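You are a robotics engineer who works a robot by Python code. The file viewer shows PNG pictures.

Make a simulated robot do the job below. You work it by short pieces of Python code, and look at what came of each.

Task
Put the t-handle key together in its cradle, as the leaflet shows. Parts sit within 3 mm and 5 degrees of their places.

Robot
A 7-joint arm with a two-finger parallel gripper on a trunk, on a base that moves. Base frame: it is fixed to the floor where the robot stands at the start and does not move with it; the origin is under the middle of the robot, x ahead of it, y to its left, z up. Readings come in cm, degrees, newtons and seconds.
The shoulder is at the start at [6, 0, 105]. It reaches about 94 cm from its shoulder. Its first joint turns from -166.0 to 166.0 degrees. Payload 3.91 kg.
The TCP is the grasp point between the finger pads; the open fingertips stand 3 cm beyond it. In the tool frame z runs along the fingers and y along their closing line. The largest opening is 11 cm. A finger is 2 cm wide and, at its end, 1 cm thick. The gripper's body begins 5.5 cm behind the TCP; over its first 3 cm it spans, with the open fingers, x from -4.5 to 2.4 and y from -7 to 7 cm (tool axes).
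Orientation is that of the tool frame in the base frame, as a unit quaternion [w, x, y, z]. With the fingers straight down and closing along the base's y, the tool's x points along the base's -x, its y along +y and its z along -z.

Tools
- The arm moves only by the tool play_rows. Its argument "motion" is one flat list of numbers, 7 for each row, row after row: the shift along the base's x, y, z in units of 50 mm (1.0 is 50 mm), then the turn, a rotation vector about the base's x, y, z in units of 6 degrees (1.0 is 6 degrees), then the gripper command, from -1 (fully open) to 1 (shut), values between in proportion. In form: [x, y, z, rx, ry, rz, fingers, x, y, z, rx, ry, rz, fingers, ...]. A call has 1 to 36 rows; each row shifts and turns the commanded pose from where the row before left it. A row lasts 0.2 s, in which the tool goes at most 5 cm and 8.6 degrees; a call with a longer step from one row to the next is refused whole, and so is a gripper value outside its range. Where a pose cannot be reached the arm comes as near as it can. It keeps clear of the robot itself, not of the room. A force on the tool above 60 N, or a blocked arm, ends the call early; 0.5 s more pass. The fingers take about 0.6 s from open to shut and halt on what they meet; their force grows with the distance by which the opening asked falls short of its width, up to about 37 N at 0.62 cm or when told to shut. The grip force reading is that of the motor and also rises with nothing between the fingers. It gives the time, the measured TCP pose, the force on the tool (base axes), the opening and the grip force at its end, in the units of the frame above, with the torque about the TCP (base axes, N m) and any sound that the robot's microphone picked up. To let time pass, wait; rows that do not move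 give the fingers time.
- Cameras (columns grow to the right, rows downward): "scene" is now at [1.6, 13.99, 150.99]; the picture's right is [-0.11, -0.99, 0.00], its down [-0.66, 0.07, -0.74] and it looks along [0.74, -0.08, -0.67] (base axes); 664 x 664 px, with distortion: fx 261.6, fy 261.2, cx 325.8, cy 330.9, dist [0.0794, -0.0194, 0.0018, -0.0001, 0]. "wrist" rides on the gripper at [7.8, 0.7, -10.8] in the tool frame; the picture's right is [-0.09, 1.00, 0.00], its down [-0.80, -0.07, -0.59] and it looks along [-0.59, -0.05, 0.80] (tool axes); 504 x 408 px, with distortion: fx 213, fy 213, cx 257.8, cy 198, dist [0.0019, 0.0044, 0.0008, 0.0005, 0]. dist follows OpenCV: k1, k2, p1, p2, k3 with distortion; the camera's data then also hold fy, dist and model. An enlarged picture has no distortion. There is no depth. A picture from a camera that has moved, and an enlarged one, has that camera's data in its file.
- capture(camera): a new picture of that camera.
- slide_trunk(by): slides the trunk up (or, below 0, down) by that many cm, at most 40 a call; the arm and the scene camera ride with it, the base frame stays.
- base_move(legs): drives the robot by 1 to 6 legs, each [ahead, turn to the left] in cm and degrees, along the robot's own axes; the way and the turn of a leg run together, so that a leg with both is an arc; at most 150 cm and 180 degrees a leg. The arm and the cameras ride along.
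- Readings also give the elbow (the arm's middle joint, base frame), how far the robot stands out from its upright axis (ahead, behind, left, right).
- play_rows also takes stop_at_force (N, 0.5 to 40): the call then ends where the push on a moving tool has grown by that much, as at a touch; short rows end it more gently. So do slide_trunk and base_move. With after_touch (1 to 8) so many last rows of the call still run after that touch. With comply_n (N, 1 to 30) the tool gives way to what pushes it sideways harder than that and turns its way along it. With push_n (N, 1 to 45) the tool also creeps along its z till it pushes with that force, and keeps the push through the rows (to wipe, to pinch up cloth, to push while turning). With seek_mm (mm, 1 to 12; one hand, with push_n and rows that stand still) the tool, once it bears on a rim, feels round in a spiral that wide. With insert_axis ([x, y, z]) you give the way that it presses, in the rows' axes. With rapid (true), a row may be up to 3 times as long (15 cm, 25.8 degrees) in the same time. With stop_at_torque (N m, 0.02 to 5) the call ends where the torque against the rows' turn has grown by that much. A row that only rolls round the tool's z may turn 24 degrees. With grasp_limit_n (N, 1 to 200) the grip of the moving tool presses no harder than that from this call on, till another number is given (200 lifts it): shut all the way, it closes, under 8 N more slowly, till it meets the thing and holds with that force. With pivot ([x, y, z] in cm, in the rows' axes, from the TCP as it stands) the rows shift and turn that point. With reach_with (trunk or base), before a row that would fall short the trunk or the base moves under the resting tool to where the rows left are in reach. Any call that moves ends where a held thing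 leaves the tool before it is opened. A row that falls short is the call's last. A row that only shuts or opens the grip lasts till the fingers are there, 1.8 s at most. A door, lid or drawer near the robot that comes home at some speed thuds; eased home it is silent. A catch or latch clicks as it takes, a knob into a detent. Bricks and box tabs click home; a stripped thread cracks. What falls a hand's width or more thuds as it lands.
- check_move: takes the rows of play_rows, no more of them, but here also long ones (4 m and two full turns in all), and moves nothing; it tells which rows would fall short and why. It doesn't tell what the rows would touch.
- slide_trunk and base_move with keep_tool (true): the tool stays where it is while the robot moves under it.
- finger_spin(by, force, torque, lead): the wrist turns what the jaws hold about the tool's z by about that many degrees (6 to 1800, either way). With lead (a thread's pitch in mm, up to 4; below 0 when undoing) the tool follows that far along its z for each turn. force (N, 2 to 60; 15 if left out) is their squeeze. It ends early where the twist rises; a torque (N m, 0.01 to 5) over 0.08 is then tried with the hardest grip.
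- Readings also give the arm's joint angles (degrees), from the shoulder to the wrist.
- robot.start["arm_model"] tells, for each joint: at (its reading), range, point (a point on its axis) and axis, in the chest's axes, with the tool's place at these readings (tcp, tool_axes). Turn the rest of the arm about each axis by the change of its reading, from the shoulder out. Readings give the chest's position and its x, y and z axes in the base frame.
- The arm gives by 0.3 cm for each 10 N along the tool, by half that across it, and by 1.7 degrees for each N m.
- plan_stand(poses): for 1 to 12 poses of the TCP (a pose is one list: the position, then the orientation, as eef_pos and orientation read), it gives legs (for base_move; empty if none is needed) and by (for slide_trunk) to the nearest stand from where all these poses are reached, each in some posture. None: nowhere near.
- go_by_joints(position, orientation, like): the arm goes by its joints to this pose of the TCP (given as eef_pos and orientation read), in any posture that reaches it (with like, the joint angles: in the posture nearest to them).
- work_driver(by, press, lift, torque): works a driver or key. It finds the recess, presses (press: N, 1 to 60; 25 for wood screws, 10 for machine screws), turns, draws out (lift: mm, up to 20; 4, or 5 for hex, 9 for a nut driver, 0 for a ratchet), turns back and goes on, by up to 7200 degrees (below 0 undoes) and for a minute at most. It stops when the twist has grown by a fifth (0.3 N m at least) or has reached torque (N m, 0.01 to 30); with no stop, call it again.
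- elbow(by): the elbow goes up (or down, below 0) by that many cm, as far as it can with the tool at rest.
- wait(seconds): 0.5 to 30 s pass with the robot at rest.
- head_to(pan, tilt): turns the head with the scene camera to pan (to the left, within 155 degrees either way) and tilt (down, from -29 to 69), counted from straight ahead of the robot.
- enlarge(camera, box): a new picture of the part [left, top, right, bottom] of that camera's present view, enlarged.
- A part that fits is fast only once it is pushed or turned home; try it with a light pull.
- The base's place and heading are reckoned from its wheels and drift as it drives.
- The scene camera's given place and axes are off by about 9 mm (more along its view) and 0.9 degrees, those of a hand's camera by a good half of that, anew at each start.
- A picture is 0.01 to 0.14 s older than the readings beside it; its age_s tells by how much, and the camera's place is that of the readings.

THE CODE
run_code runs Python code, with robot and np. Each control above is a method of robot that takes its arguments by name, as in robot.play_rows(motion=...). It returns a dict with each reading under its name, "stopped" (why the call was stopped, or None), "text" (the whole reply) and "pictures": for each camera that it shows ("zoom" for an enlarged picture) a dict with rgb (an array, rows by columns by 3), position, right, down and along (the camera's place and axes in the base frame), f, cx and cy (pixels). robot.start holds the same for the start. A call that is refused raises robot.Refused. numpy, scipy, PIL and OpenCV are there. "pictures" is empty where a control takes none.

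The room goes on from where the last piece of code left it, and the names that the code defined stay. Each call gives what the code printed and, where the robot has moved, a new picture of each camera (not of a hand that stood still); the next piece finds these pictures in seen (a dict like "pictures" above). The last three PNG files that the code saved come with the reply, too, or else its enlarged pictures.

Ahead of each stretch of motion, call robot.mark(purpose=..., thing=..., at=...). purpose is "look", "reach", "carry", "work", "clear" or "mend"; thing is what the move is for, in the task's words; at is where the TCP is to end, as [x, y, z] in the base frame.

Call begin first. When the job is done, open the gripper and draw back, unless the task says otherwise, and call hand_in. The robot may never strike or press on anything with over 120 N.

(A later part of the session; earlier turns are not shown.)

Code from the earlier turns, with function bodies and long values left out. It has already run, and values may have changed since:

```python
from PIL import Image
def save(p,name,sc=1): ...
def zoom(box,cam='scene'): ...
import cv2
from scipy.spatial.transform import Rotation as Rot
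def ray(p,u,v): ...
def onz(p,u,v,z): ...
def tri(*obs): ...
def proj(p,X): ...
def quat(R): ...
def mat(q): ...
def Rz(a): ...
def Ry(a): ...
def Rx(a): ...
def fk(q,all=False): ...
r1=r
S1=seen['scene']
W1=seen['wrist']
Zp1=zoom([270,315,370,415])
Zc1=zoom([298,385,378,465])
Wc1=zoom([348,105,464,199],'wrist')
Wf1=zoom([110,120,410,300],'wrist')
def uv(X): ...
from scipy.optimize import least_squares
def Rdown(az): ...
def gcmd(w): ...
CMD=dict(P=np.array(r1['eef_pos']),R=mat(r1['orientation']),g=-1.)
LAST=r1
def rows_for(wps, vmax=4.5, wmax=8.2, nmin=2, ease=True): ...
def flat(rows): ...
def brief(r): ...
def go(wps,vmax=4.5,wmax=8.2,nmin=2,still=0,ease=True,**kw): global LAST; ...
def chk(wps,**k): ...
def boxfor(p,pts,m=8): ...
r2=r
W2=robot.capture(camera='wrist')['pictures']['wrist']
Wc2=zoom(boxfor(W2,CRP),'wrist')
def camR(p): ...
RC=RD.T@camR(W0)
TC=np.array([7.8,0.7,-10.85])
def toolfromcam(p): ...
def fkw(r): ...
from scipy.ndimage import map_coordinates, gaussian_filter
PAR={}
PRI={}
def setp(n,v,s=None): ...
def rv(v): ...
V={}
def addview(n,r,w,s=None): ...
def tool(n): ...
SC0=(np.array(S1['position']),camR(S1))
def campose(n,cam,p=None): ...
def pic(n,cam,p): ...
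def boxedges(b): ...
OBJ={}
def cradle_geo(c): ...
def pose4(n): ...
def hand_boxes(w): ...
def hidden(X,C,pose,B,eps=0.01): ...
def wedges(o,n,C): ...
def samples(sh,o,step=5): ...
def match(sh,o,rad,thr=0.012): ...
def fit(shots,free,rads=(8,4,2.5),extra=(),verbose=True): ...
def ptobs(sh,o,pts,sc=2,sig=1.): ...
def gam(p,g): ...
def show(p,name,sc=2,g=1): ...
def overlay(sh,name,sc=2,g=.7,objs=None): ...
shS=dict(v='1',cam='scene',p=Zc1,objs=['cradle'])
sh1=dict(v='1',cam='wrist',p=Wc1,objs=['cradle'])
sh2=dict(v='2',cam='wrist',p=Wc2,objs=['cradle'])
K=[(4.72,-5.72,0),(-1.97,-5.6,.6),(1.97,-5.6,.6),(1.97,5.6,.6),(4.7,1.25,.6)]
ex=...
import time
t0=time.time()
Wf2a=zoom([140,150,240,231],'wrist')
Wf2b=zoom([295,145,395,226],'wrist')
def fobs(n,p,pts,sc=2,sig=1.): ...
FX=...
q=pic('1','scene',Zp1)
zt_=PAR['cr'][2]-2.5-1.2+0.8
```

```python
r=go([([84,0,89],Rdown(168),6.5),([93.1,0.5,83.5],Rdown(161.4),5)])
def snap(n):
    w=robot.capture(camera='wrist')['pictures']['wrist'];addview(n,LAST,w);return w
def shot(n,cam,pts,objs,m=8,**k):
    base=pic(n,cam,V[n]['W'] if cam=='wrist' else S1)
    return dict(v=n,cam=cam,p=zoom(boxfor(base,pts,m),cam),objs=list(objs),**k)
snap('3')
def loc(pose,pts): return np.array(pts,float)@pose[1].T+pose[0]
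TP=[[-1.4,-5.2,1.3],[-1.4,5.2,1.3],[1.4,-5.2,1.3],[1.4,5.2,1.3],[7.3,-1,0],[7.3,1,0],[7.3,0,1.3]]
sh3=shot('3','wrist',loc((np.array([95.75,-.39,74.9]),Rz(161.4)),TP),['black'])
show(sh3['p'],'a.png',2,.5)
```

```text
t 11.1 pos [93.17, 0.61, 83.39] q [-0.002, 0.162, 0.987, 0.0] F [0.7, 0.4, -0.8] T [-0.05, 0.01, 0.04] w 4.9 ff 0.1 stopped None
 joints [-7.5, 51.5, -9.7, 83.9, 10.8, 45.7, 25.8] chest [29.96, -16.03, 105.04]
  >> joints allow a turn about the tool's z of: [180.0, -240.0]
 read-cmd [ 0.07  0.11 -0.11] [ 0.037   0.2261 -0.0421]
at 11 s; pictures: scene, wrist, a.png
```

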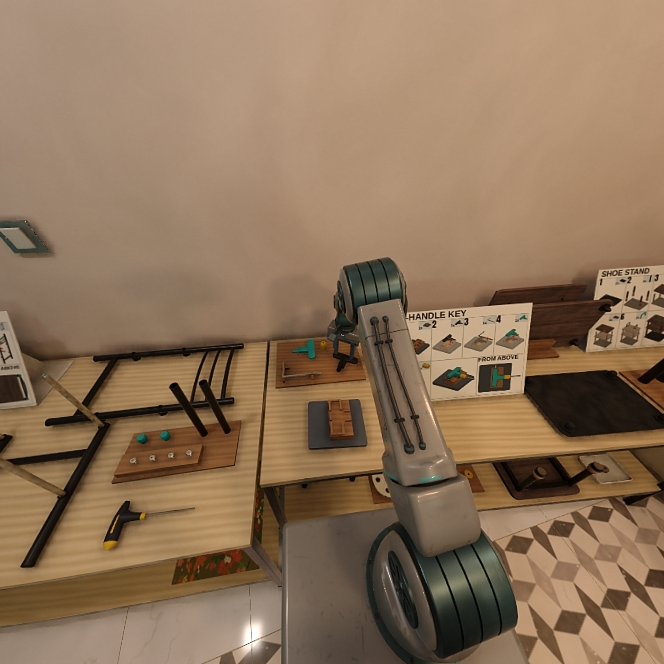

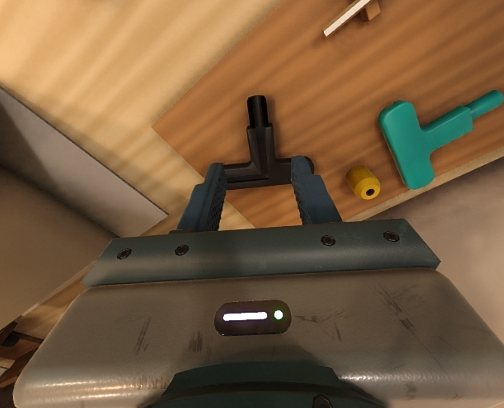

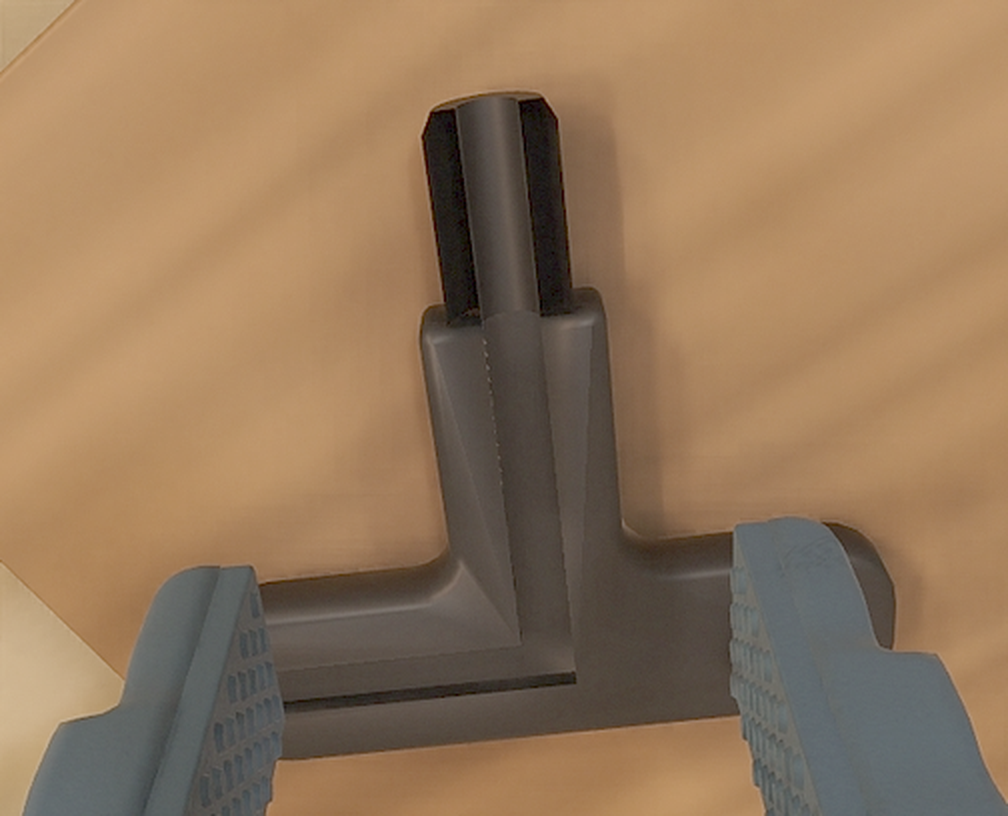

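```python
sh3g=dict(v='3',cam='wrist',p=zoom([370,80,504,195],'wrist'),objs=['green'])
sh3c=dict(v='3',cam='wrist',p=zoom([322,148,406,216],'wrist'),objs=['collar'])
sh3k=dict(v='3',cam='wrist',p=zoom([310,0,394,68],'wrist'),objs=['key'])
ZL3=zoom([395,345,520,405])
def sil(c2,circles):
    # extreme tangent points from 2D point c2 to a set of circles (u,v,r)
    cs=np.array(circles,float);d=cs[:,:2]-c2;m=d.mean(0);a0=np.arctan2(m[1],m[0]);D=np.linalg.norm(d,axis=1)
    an=(np.arctan2(d[:,1],d[:,0])-a0+np.pi)%(2*np.pi)-np.pi;h=np.arcsin(np.clip(cs[:,2]/D,-1,1));out=[]
    for s in(1,-1):
        i=np.argmax(s*an+h);a=a0+an[i]+s*h[i];out.append(c2+D[i]*np.cos(h[i])*np.array([np.cos(a),np.sin(a)]))
    return out
def silx(c,circles,x0,x1): return [((x0,*p),(x1,*p)) for p in sil(c[1:],circles)]
def sily(c,circles,y0,y1): return [((p[0],y0,p[1]),(p[0],y1,p[1])) for p in sil(c[[0,2]],circles)]
def rrect(h,z0,z1,r): return [(s*(h-r),z,r) for s in(1,-1) for z in(z0+r,z1-r)]
setp('hd',[1.3,5.0,1.2,4.5,7.1,.8,1.25,.35,.3,.3],[.2,.1,.2,.5,.5,.2,.2,.1,.03,.1])
def black_geo(c):
    a,b,cc,L1,L2,rs,T,g,re,gd=PAR['hd']
    E=silx(c,rrect(cc,-T,0,re),a+.6,L1-.4)+sily(c,rrect(a,-T,0,re),cc+.6,b-1.2)+sily(c,rrect(a,-T,0,re),-b+1.2,-cc-.6)
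    E+=[min(sily(c,rrect(a,-T,0,re),-cc-.6,cc+.6),key=lambda e:e[0][0])]
    E+=[((L1+.1,s*y,0),(L2-.35,s*y,0)) for s in(1,-1) for y in(g,rs)]
    E+=[((L2,s*g,0),(L2,s*(rs-.15),0)) for s in(1,-1)]+[((L1,s*g,0),(L1,s*rs,0)) for s in(1,-1)]
    E+=[((-g,-g,0),(-g,b-.4,0)),((-g,-g,0),(L1-.3,-g,0)),((g,g,0),(L1-.3,g,0)),((g,g,0),(g,b-.4,0))]
    E+=silx(c,rrect(b,-T,0,re),-.3,.3)
    return E,[(-a+re,a-re,-b+1,b-1,-T+re,0),(0,L1-re,-cc+re,cc-re,-T+re,0)]
def green_geo(c):
    a,b,cc,L1,L2,rs,T,g,re,gd=PAR['hd']
    E=silx(c,rrect(cc,0,T,re),a+.6,L1-.4)+sily(c,rrect(a,0,T,re),cc+.6,b-1.2)+sily(c,rrect(a,0,T,re),-b+1.2,-cc-.6)
    E+=[min(sily(c,rrect(a,0,T,re),-cc-.6,cc+.6),key=lambda e:e[0][0])]
    E+=silx(c,[(rs*np.cos(t),rs*np.sin(t),0) for t in np.linspace(0,np.pi,25)],L1+.3,L2-.35)
    E+=silx(c,rrect(b,0,T,re),-.3,.3)
    return E,[(-a+.1,a-.1,-b+.5,b-.5,.1,T-.1),(0,L1-.1,-cc+.1,cc-.1,.1,T-.1),(0,L2,-.55,.55,0,.55)]
setp('bk',[95.75,-.39,76.1,161.4],[3,3,3,10]);OBJ['black']=(pose4('bk'),black_geo)
setp('gr',[98.8,13.24,74.9,103.5],[3,3,3,10]);OBJ['green']=(pose4('gr'),green_geo)
shP=dict(v='1',cam='scene',p=Zp1,objs=['black','green'])
q3=pic('3','wrist',sh3['p']);qS=pic('1','scene',Zp1)
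print(tri((q3,576/2,684/2),(qS,742/1.5,409/1.5)))
overlay(sh3,'a.png',2,.5);overlay(shP,'b.png',2,.5);overlay(sh3g,'c.png')
```

```text
(array([97.2792,  0.0234, 74.9974]), [0.0, 0.0])
at 11 s; pictures: a.png, b.png, c.png
```

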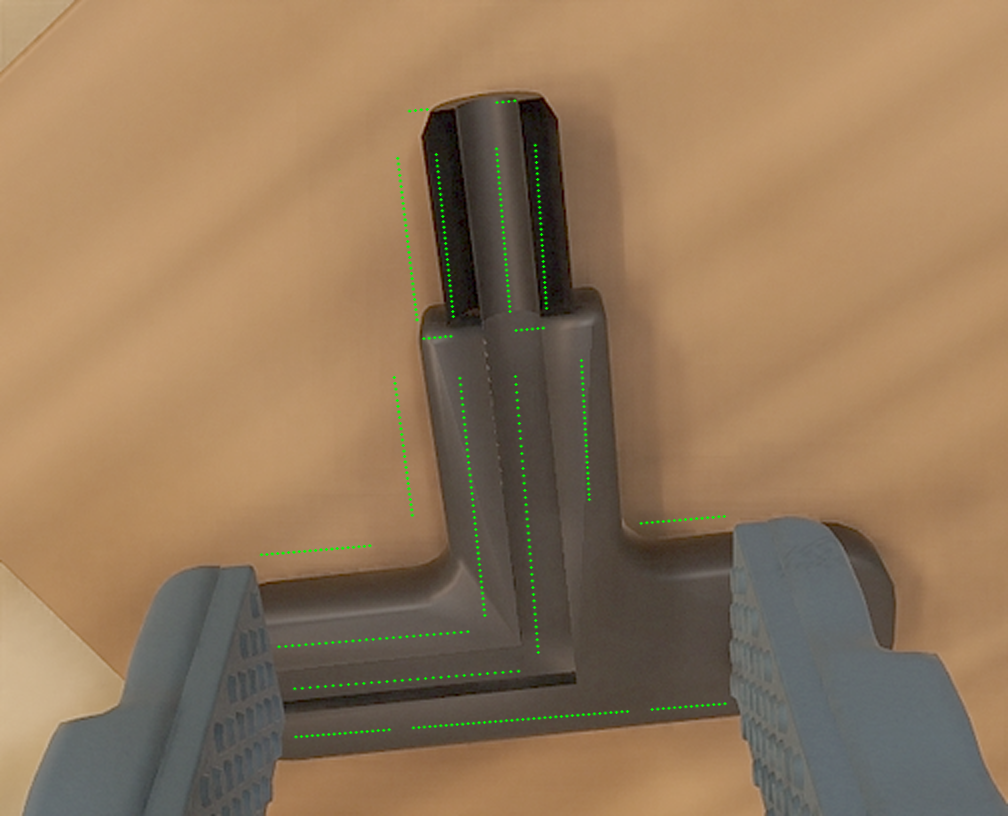

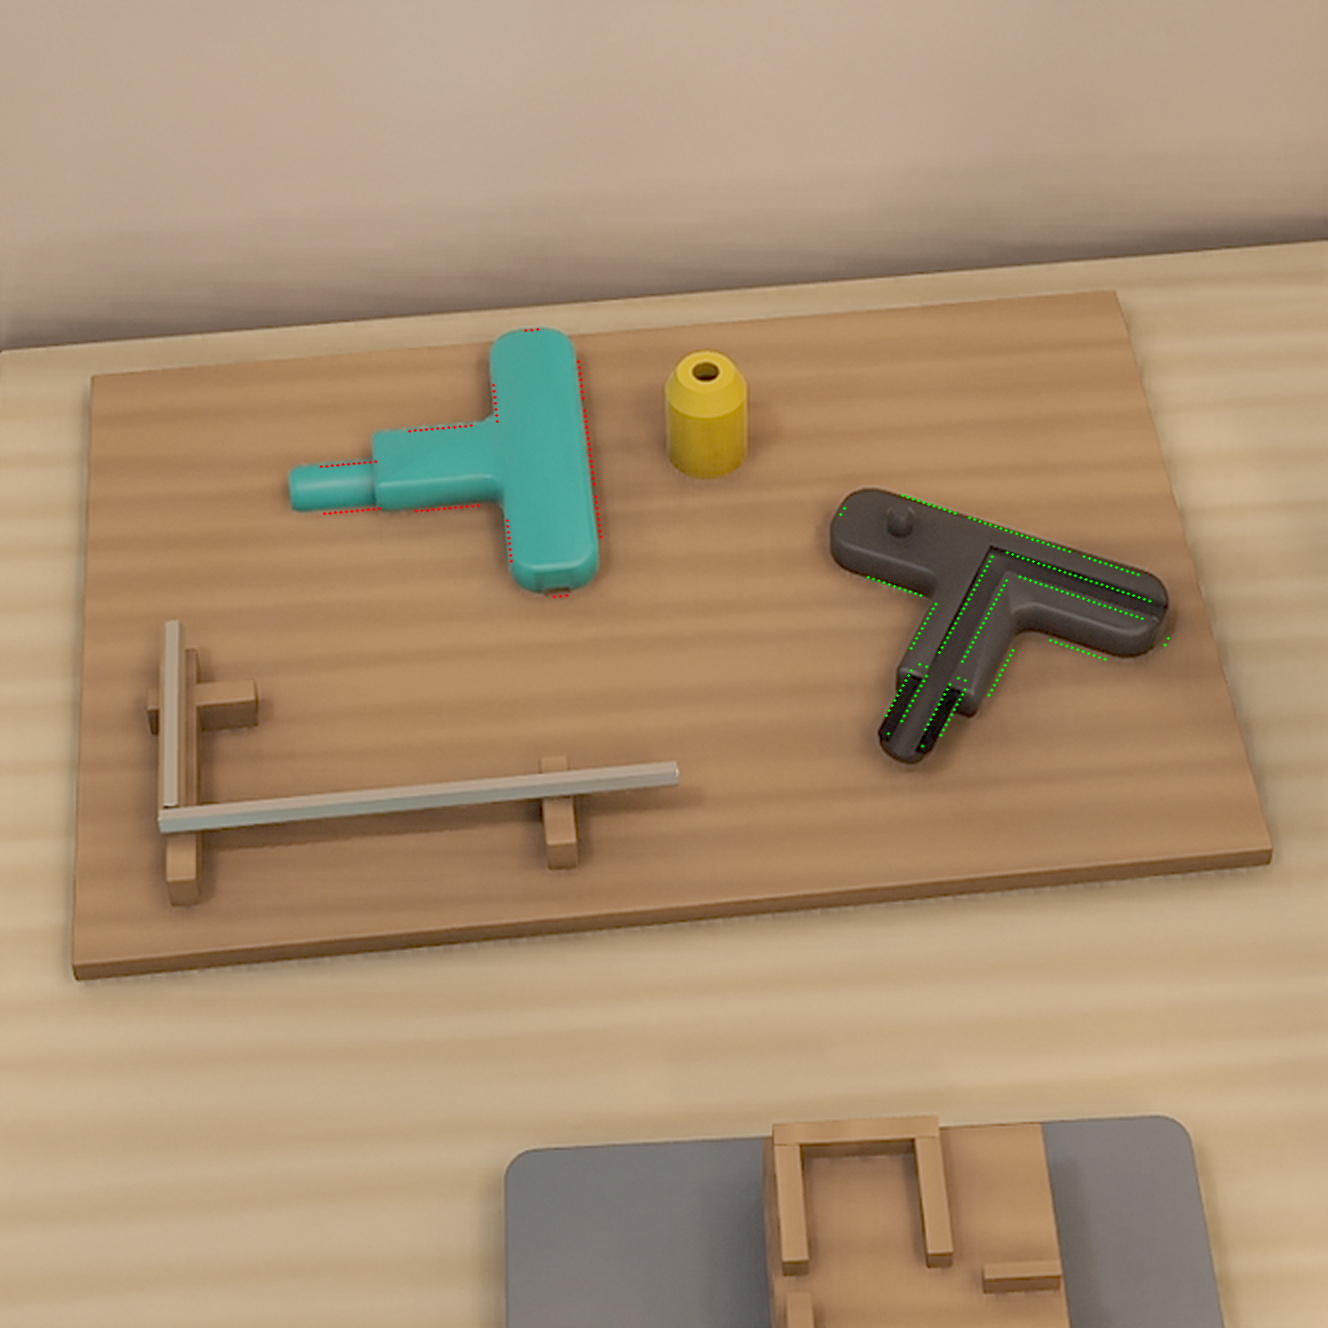

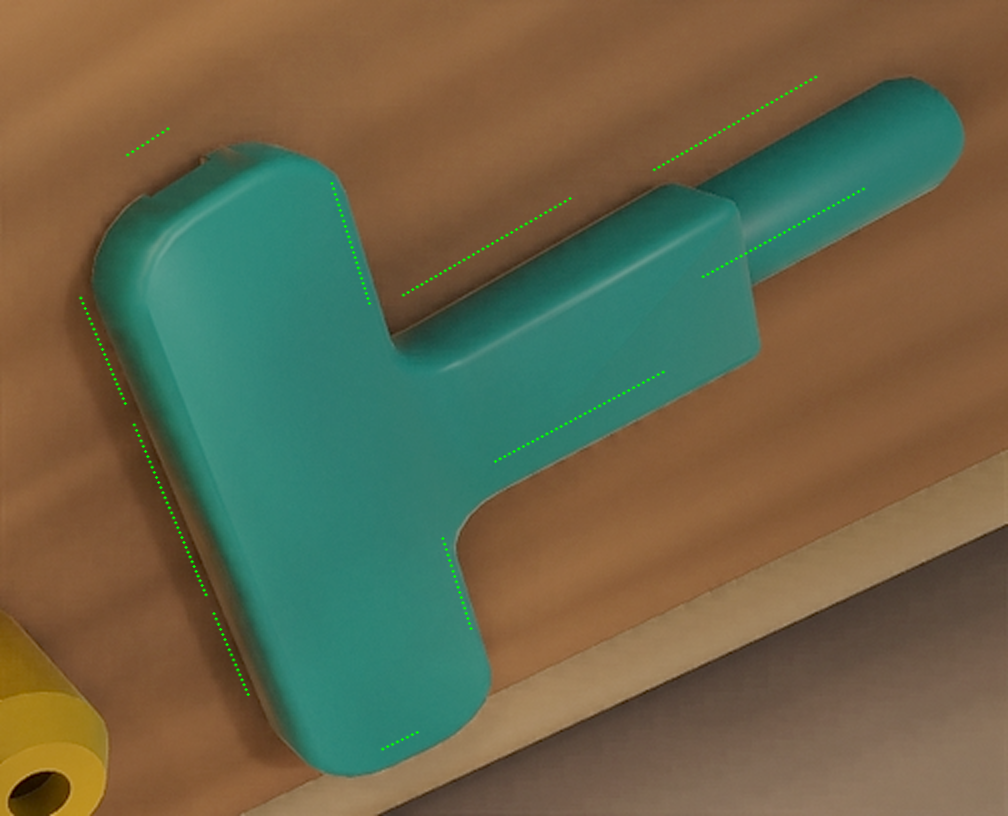

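```python
setp('bd',[94.0,9.3,74.8,14.],[3,3,3,5]);setp('bdd',[11.3,16.3,.8],[2,2,.3])
def board_geo(c):
    a,b,t=PAR['bdd'];B=(-a,a,-b,b,-t,0);return boxedges(B)[:8],[B]
OBJ['board']=(pose4('bd'),board_geo)
def ptobs2(sh,o,fn,uvs,sc=2,sig=1.):
    U=(np.array(uvs,float)+.5)/sc-.5
    def f():
        P,R=OBJ[o][0](sh['v']);return (proj(pic(sh['v'],sh['cam'],sh['p']),np.array(fn(),float)@R.T+P)-U)/sig
    return f
shW3=dict(v='3',cam='wrist',p=V['3']['W'],objs=['board']);shW2=dict(v='2',cam='wrist',p=W2,objs=['board']);shW1=dict(v='1',cam='wrist',p=W1,objs=['board'])
def bc(*ss): return lambda:[(sx*PAR['bdd'][0],sy*PAR['bdd'][1],0) for sx,sy in ss]
def bkp():
    a,b,cc,L1,L2,rs,T,g,re,gd=PAR['hd'];return [(-g,-g,0),(L1,-rs,0),(L1,rs,0),(L2,-g,0),(L2,g,0)]
def grp():
    a,b,cc,L1,L2,rs,T,g,re,gd=PAR['hd'];return [(-g,b,gd),(g,b,gd),(L1-.1,-cc+.1,T-.1)]
setp('colp',[100.26,8.63,78.2,0],[3,3,3,1]);OBJ['colpt']=(pose4('colp'),None)
ex=[ptobs2(shP,'board',bc((-1,1),(-1,-1),(1,-1),(1,1)),[(73,965),(1272,849),(1114,291),(92,376)]),ptobs2(shW3,'board',bc((-1,-1)),[(151,126)],1),ptobs2(shW2,'board',bc((-1,1)),[(443,175.5)],1),
 ptobs2(sh3,'black',bkp,[(576,684),(573,315),(448,326),(518,100),(456,108)]),ptobs2(shP,'black',bkp,[(989,547),(904,674),(966,691),(893,738),(921,747)]),
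 ptobs2(sh3g,'green',grp,[(152,196),(207,166),(759,354)],2,3),ptobs2(shP,'green',grp,[(543,585),(571,583),(373,432)],2,3),
 ptobs(shP,'colpt',[((0,0,0),(706,371))]),ptobs(sh3g,'colpt',[((0,0,0),(39,796))])]
tie=[lambda:np.array([PAR['bk'][2]-PAR['hd'][6]-PAR['bd'][2],PAR['gr'][2]-PAR['bd'][2]])/.005]
FR=['cr','crd','he','sc','v_1','v_2','v_3','fg','bd','bdd','bk','gr','hd','colp']
fit([shS,sh1,sh2],FR,rads=(2,),extra=FX+ex+tie,verbose=False)
shP['objs']=['black','green','board']
fit([shS,sh1,sh2,sh3,sh3g,shP,shW3],FR,rads=(6,4,3,2),extra=FX+tie+ex[-2:])
overlay(sh3,'a.png',2,.5);overlay(shP,'b.png',2,.5);overlay(sh3g,'c.png')
```

```text
1 scene cradle 505 med 0.23
  1 wrist cradle 366 med 0.06
  2 wrist cradle 434 med 0.17
  3 wrist black 292 med 0.23
  3 wrist green 162 med 0.03
  1 scene black 136 med 0.02
  1 scene green 57 med 0.25
  1 scene board 197 med 0.22
  3 wrist board 55 med 0.21
cr [ 70.032   1.228  77.735 -80.168] +- [0.081 0.053 0.148 0.097]
crd [1.382 5.084 0.585 0.733 1.283 0.379 2.627 4.411 2.016 1.194 2.19  4.499 5.798 2.493] +- [0.005 0.014 0.004 0.01  0.007 0.009 0.017 0.024 0.01  0.012 0.008 0.013 0.016 0.016]
he [ 0.032 -0.113 -0.391 -0.412  0.269  0.032] +- [0.066 0.031 0.123 0.088 0.099 0.084]
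sc [ 0.696  1.372 -0.689  0.239  0.458 -0.732] +- [0.158 0.147 0.218 0.074 0.099 0.1  ]
v_1 [ 0.042 -0.039  0.036  0.026 -0.004 -0.024] +- [0.052 0.057 0.051 0.08  0.082 0.067]
v_2 [ 0.017  0.086  0.019  0.051  0.016 -0.026] +- [0.046 0.044 0.05  0.09  0.082 0.07 ]
v_3 [-0.031 -0.018 -0.041 -0.02   0.011  0.037] +- [0.054 0.051 0.054 0.081 0.091 0.075]
fg [0.967 2.969 0.03 ] +- [0.011 0.059 0.035]
bd [94.803 10.005 74.595 12.993] +- [0.09  0.064 0.136 0.112]
bdd [10.966 16.009  0.699] +- [0.027 0.032 0.02 ]
bk [ 96.299  -0.082  75.81  163.092] +- [0.086 0.054 0.136 0.117]
gr [ 99.429  13.596  74.595 103.541] +- [0.096 0.071 0.136 0.13 ]
hd [1.307 4.931 1.203 4.979 7.486 0.799 1.215 0.367 0.263 0.3  ] +- [0.005 0.019 0.005 0.018 0.022 0.004 0.014 0.003 0.015 0.1  ]
colp [100.663   8.807  78.031   0.   ] +- [0.293 0.113 0.334 1.   ]
at 11 s; pictures: a.png, b.png, c.png
```

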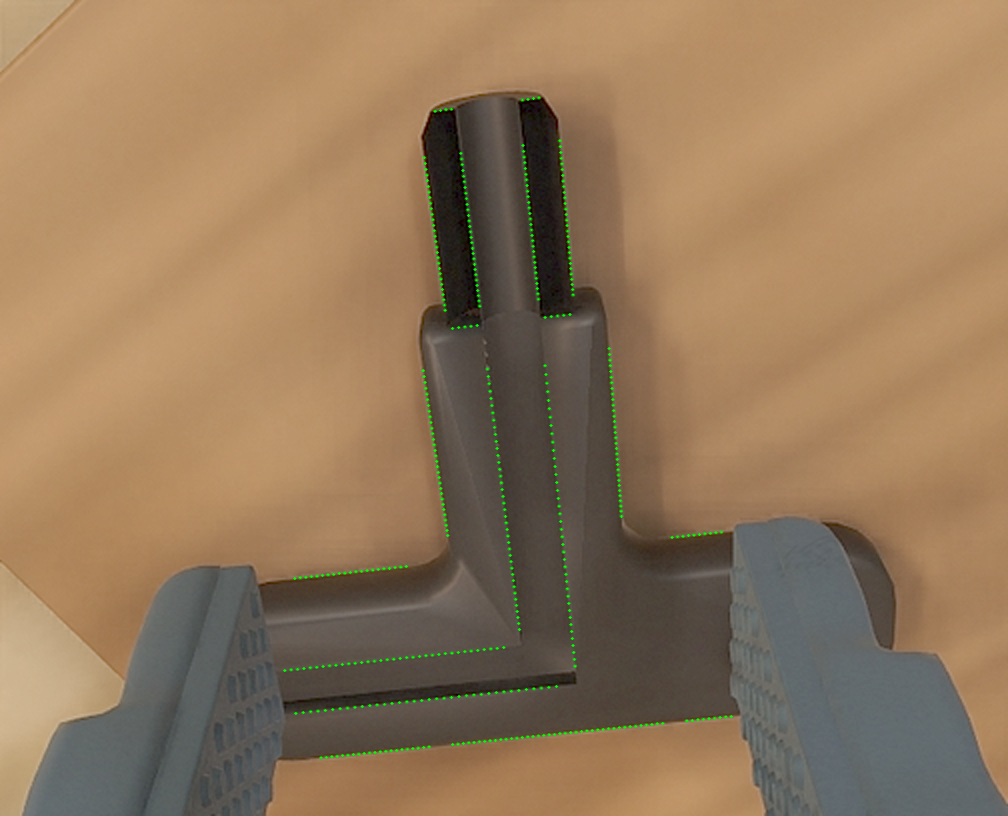

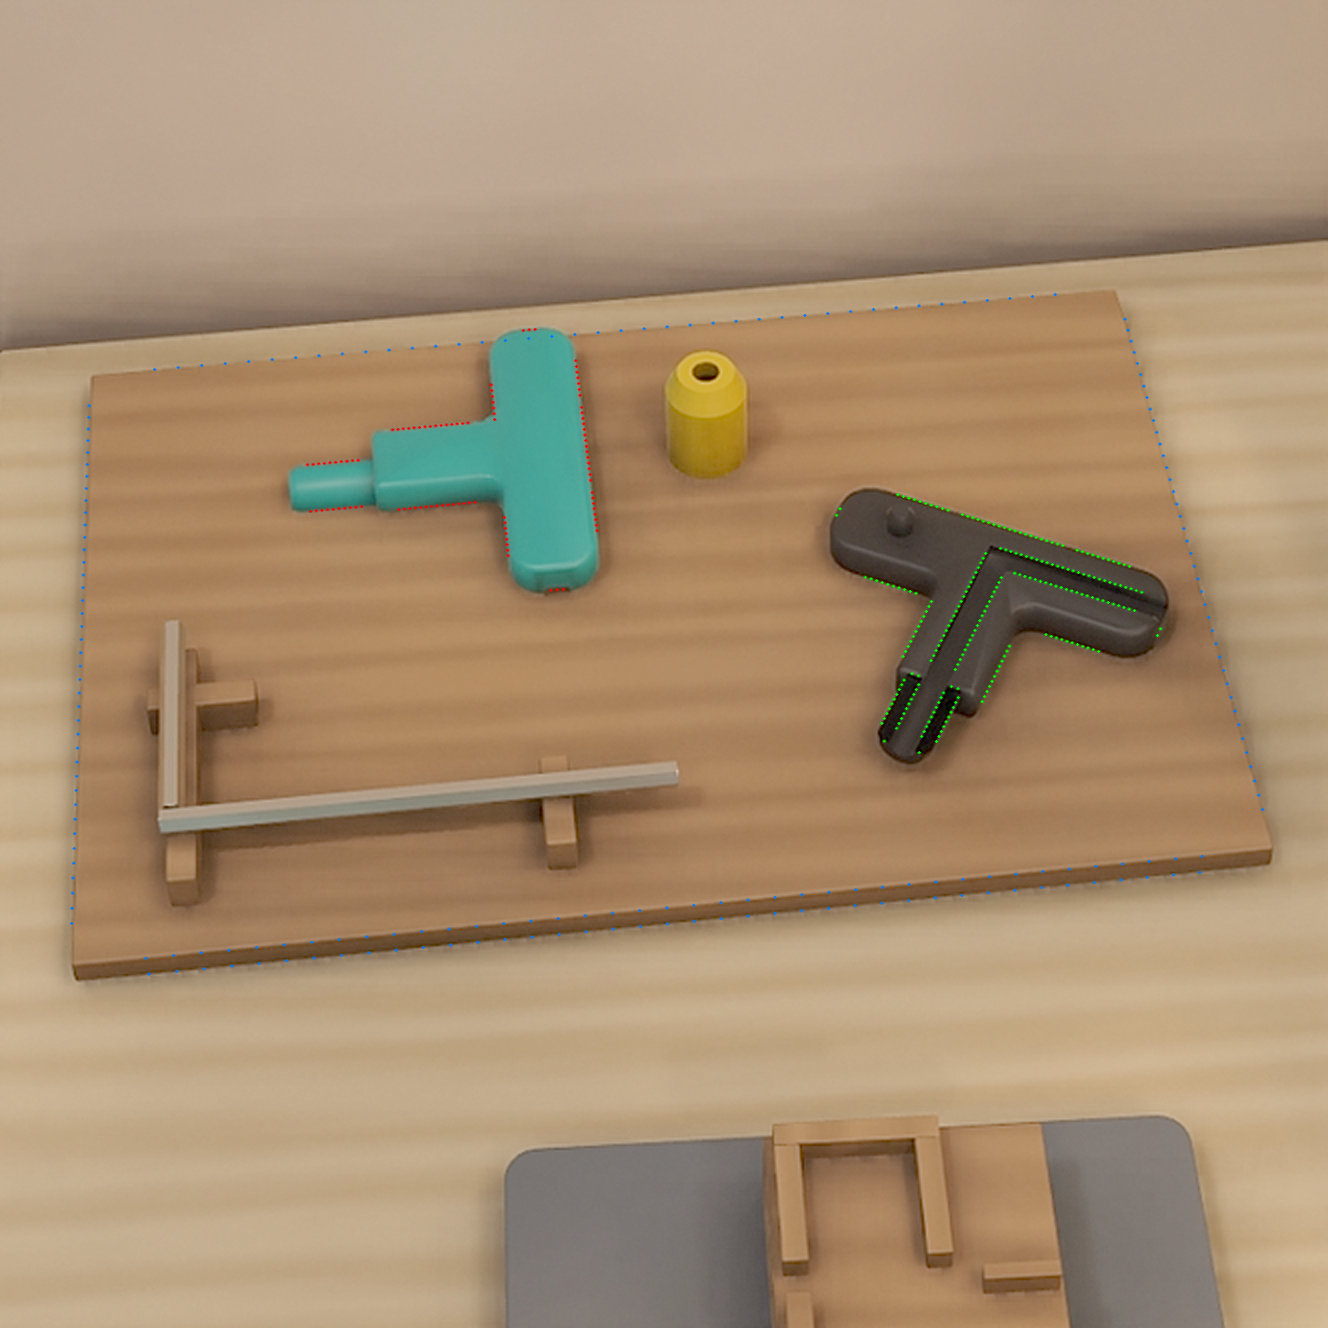

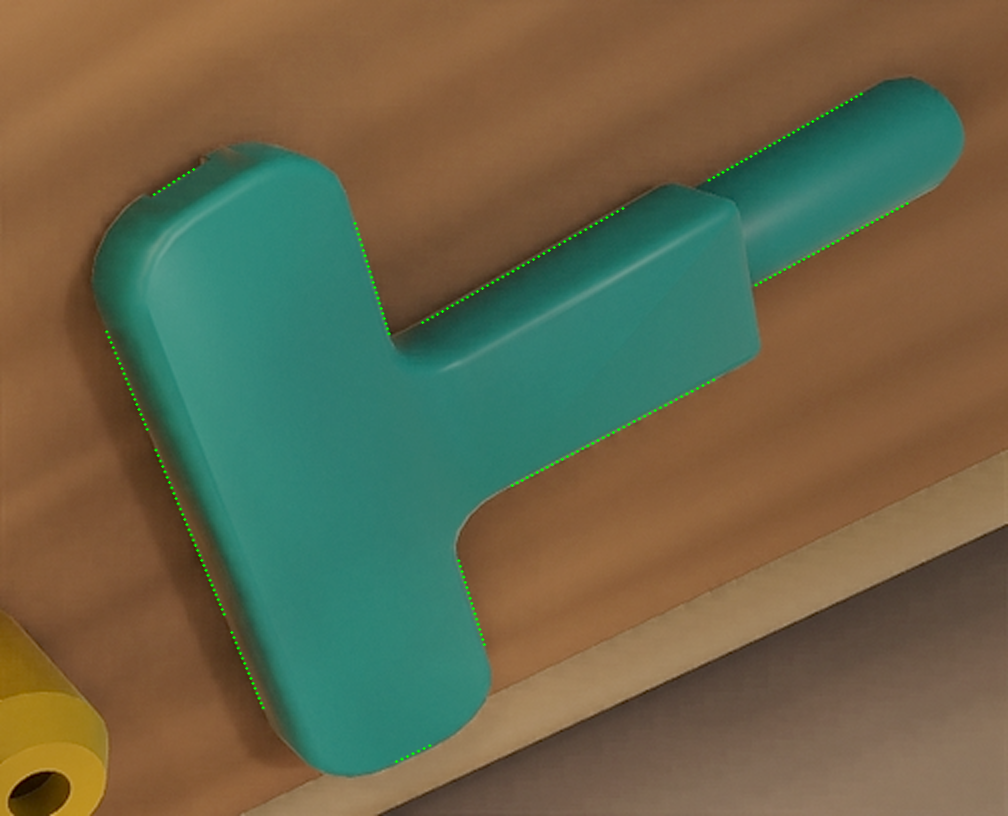

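```python
BASE=[shS,sh1,sh2,sh3,sh3g,shP,shW3];EXB=FX+tie+ex[-2:]
def sync(n):
    P,R=tool(n);print('true-cmd',P-CMD['P'],np.degrees(Rot.from_matrix(R@CMD['R'].T).as_rotvec()));CMD.update(P=P,R=R)
sync('3')
Pg=loc(pose4('bk')(0),[2.9,0,-.65+2.97]);print(Pg)
r=go([(Pg+[0,0,2],Rdown(PAR['bk'][3]),4.2),(Pg,Rdown(PAR['bk'][3]),4.2)],vmax=2)
snap('4');sh4=shot('4','wrist',loc(pose4('bk')(0),np.array(TP)-[0,0,1.2]),['black'])
fit([sh4],['v_4'],rads=(10,5,3));FR+=['v_4'];BASE+=[sh4]
fit(BASE,FR,rads=(3,2),extra=EXB)
def rel(a,b): return (b[0]-a[0])@a[1],a[1].T@b[1]
p_,R_=rel(tool('4'),pose4('bk')(0));print('black in tool',p_,R_)
overlay(sh4,'a.png',2,.5)
```

```text
true-cmd [ 0.0539 -0.0127 -0.151 ] [0.0563 0.1894 0.0948]
[93.5245  0.7611 78.1298]
t 12.4 pos [93.57, 0.83, 78.2] q [0.0, 0.147, 0.989, 0.0] F [-0.6, -0.6, 0.4] T [0.02, 0.02, 0.02] w 4.11 ff 0.0 stopped None
 joints [-6.9, 57.2, -8.6, 82.0, 11.0, 41.6, 24.4] chest [29.95, -16.05, 105.04]
  >> joints allow a turn about the tool's z of: [180.0, -240.0]
 read-cmd [0.0455 0.0689 0.0702] [ 0.     0.    -0.001]
  4 wrist black 267 med 0.24
v_4 [ 0.025  0.012 -0.004 -0.011  0.003 -0.051] +- [0.01  0.006 0.017 0.09  0.089 0.05 ]
  1 scene cradle 508 med 0.23
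  1 wrist cradle 366 med 0.03
  2 wrist cradle 434 med 0.21
  3 wrist black 292 med 0.24
  3 wrist green 162 med 0.03
  1 scene black 136 med 0.03
  1 scene green 57 med 0.25
  1 scene board 197 med 0.23
  3 wrist board 55 med 0.23
  4 wrist black 267 med 0.23
cr [ 70.03    1.227  77.734 -80.158] +- [0.079 0.049 0.146 0.093]
crd [1.382 5.084 0.585 0.732 1.282 0.379 2.628 4.412 2.016 1.193 2.19  4.499 5.799 2.494] +- [0.004 0.013 0.004 0.01  0.007 0.009 0.017 0.024 0.009 0.012 0.008 0.012 0.016 0.015]
he [ 0.036 -0.108 -0.394 -0.397  0.261  0.036] +- [0.065 0.029 0.123 0.082 0.095 0.081]
sc [ 0.689  1.367 -0.687  0.236  0.456 -0.72 ] +- [0.155 0.146 0.216 0.072 0.095 0.095]
v_1 [ 0.04  -0.037  0.035  0.027 -0.006 -0.014] +- [0.051 0.057 0.051 0.079 0.081 0.066]
v_2 [ 0.016  0.087  0.016  0.052  0.017 -0.014] +- [0.044 0.042 0.049 0.089 0.082 0.068]
v_3 [-0.041 -0.015 -0.035 -0.008  0.011  0.05 ] +- [0.04  0.039 0.042 0.079 0.089 0.066]
fg [0.968 2.969 0.031] +- [0.011 0.059 0.035]
bd [94.787 10.008 74.611 13.008] +- [0.078 0.052 0.129 0.108]
bdd [10.964 16.007  0.701] +- [0.025 0.029 0.02 ]
bk [ 96.288  -0.077  75.82  163.114] +- [0.073 0.044 0.128 0.103]
gr [ 99.413  13.598  74.612 103.558] +- [0.083 0.058 0.129 0.124]
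hd [1.306 4.93  1.203 4.98  7.485 0.798 1.209 0.367 0.258 0.3  ] +- [0.005 0.018 0.004 0.015 0.02  0.003 0.013 0.002 0.013 0.1  ]
colp [100.648   8.812  78.043   0.   ] +- [0.289 0.106 0.331 1.   ]
v_4 [ 0.018  0.014 -0.001 -0.006 -0.001 -0.027] +- [0.041 0.039 0.042 0.092 0.094 0.073]
black in tool [-2.8908 -0.0225  2.3698] [[ 1.     -0.0014 -0.0005]
 [-0.0014 -1.      0.0003]
 [-0.0005 -0.0003 -1.    ]]
at 12 s; pictures: scene, wrist, a.png
```

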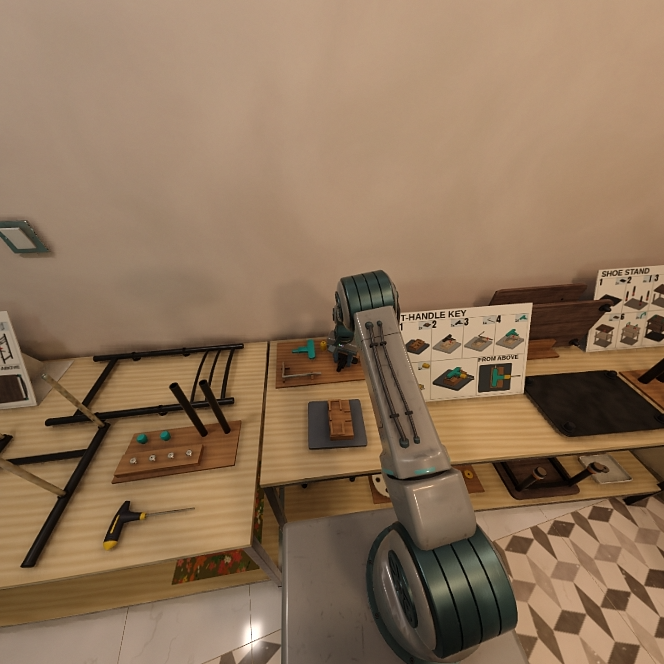

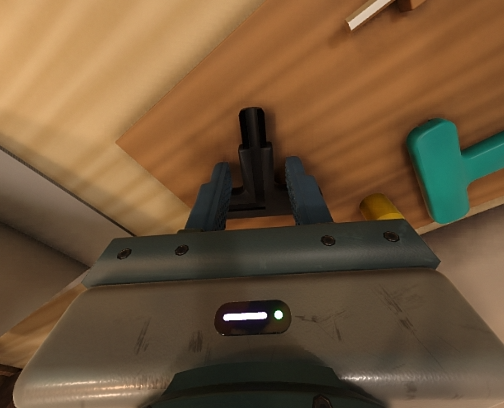

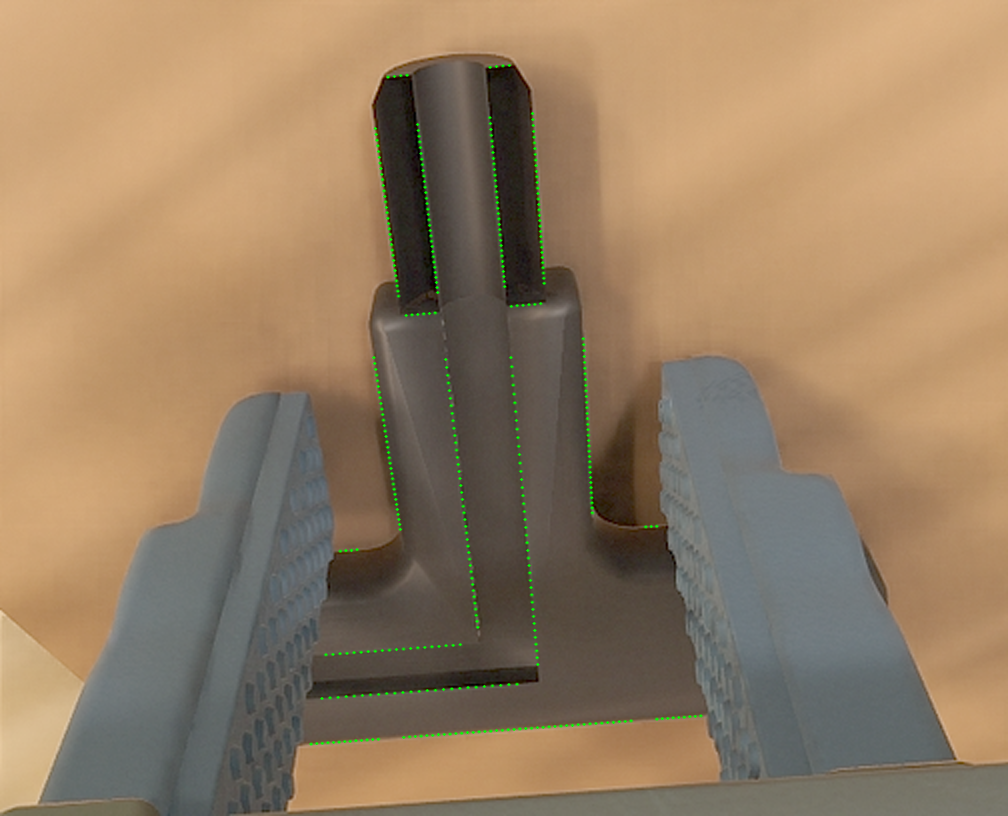

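```python
def grip(w,n=1,**kw):
    global LAST
    g=gcmd(w);r=robot.play_rows(motion=flat([[0]*6+[g]]*n),**kw);LAST=r;CMD['g']=g;brief(r);return r
sync('4')
r=grip(0,grasp_limit_n=30)
snap('5');sh5=shot('5','wrist',loc(pose4('bk')(0),np.array(TP)-[0,0,1.2]),['blackH'])
FL=np.diag([1.,-1,-1])
def held(n,R0):
    def f(v):
        P,R=tool(v);return P+R@PAR[n][:3],R@rv(PAR[n][3:])@R0
    return f
setp('bkH',list(p_)+[0,0,0],[.3,.3,.3,2,2,2]);OBJ['blackH']=(held('bkH',FL),black_geo)
fit([sh5],['bkH'],rads=(10,5,3));overlay(sh5,'a.png',2,.5)
CR=pose4('cr')(0);Ph=loc(CR,[2.9,0,1.2+2.37+2.2]);print(Ph)
wp=[(CMD['P']+[0,0,3],CMD['R']),([87,0,85.5],Rdown(195)),(Ph+[1,0,2],Rdown(272)),(Ph,Rdown(PAR['cr'][3]))]
chk(wp)
```

```text
true-cmd [0.0033 0.0269 0.0585] [ 0.0105 -0.0329 -0.058 ]
t 13.5 pos [93.58, 0.85, 78.18] q [0.0, 0.147, 0.989, 0.0] F [0.1, 0.3, 1.1] T [0.01, 0.03, 0.01] w 2.31 ff 29.2 stopped None
 joints [-7.0, 57.3, -8.6, 82.0, 11.0, 41.6, 24.5] chest [29.95, -16.05, 105.04]
  >> mean force: [-0.14, -0.08, 0.22]
  >> joints allow a turn about the tool's z of: [180.0, -240.0]
 read-cmd [ 0.0522  0.062  -0.0084] [-0.0105  0.0329  0.057 ]
  5 wrist blackH 206 med 0.23
bkH [-2.875 -0.005  2.332 -0.175  0.159 -0.044] +- [0.016 0.006 0.023 0.353 0.234 0.06 ]
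[70.5255 -1.63   83.5037]
17 rows every row is in reach
at 14 s; pictures: scene, wrist, a.png
```

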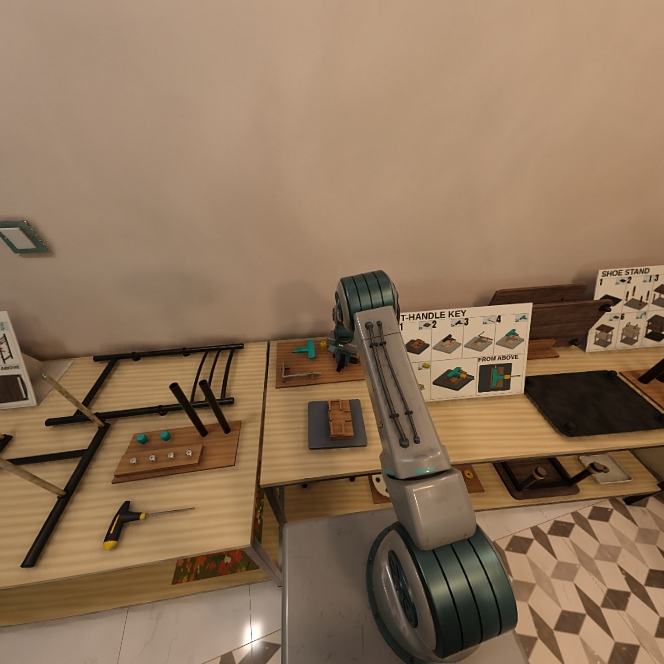

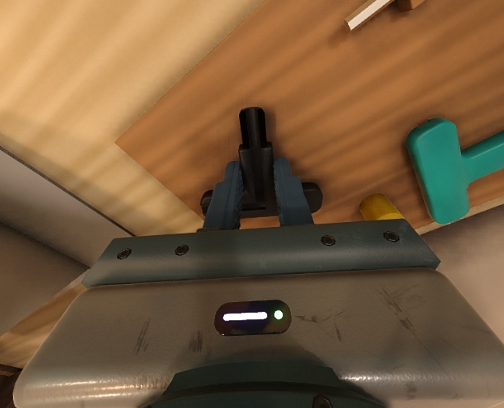

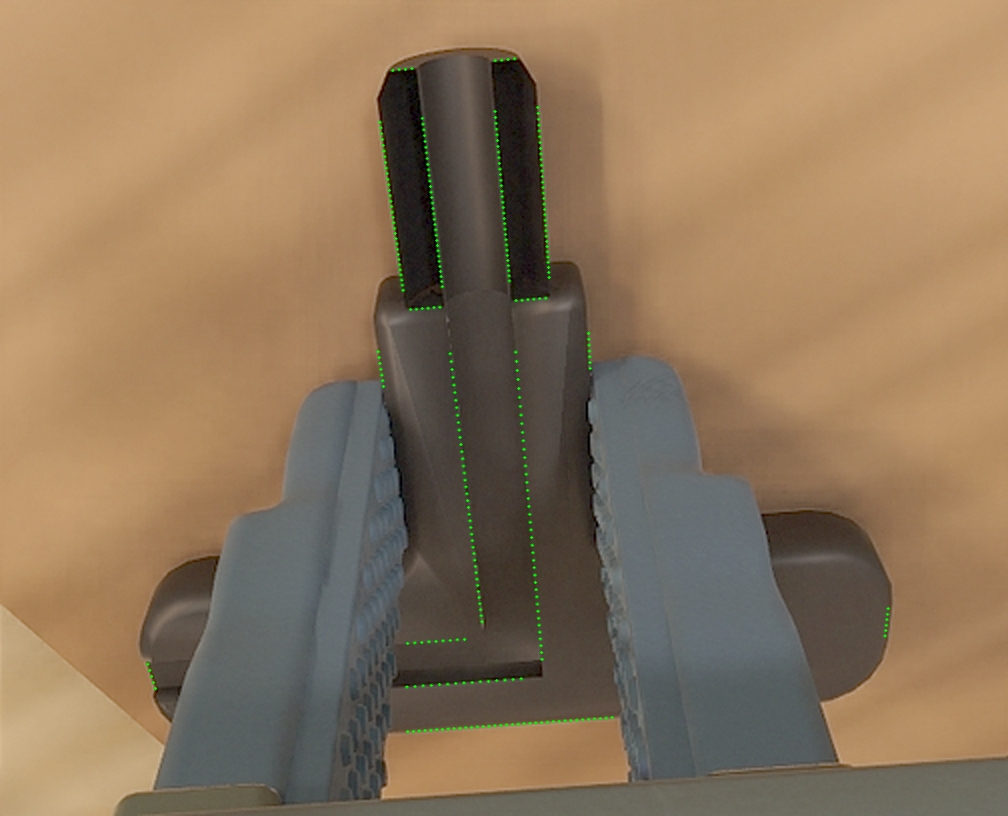

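```python
robot.mark(purpose='carry',thing='black handle half',at=[70.5,-1.6,81.4])
r=go(wp)
snap('6');CRL=[[x,y,z] for x in(-2.3,4.6) for y in(-5.9,5.9) for z in(-2.5,.8)]
sh6=shot('6','wrist',np.r_[loc(CR,CRL),loc(OBJ['blackH'][0]('6'),np.array(TP)-[0,0,1.2])],['cradle','blackH'])
show(sh6['p'],'b.png',2,.6);overlay(sh6,'a.png',2,.6)
```

```text
t 17.4 pos [70.6, -1.77, 83.57] q [0.0, 0.765, -0.644, -0.001] F [-0.3, 0.3, -0.7] T [-0.02, 0.01, 0.0] w 2.31 ff 29.5 stopped None
 joints [7.2, 31.1, 16.3, 131.3, -24.3, 20.4, -56.5] chest [29.96, -16.04, 105.05]
  >> joints allow a turn about the tool's z of: [310.0, -160.0]
 read-cmd [ 0.0745 -0.14    0.0663] [ 0.0738  0.0877 -0.0249]
at 17 s; pictures: scene, wrist, b.png, a.png
```

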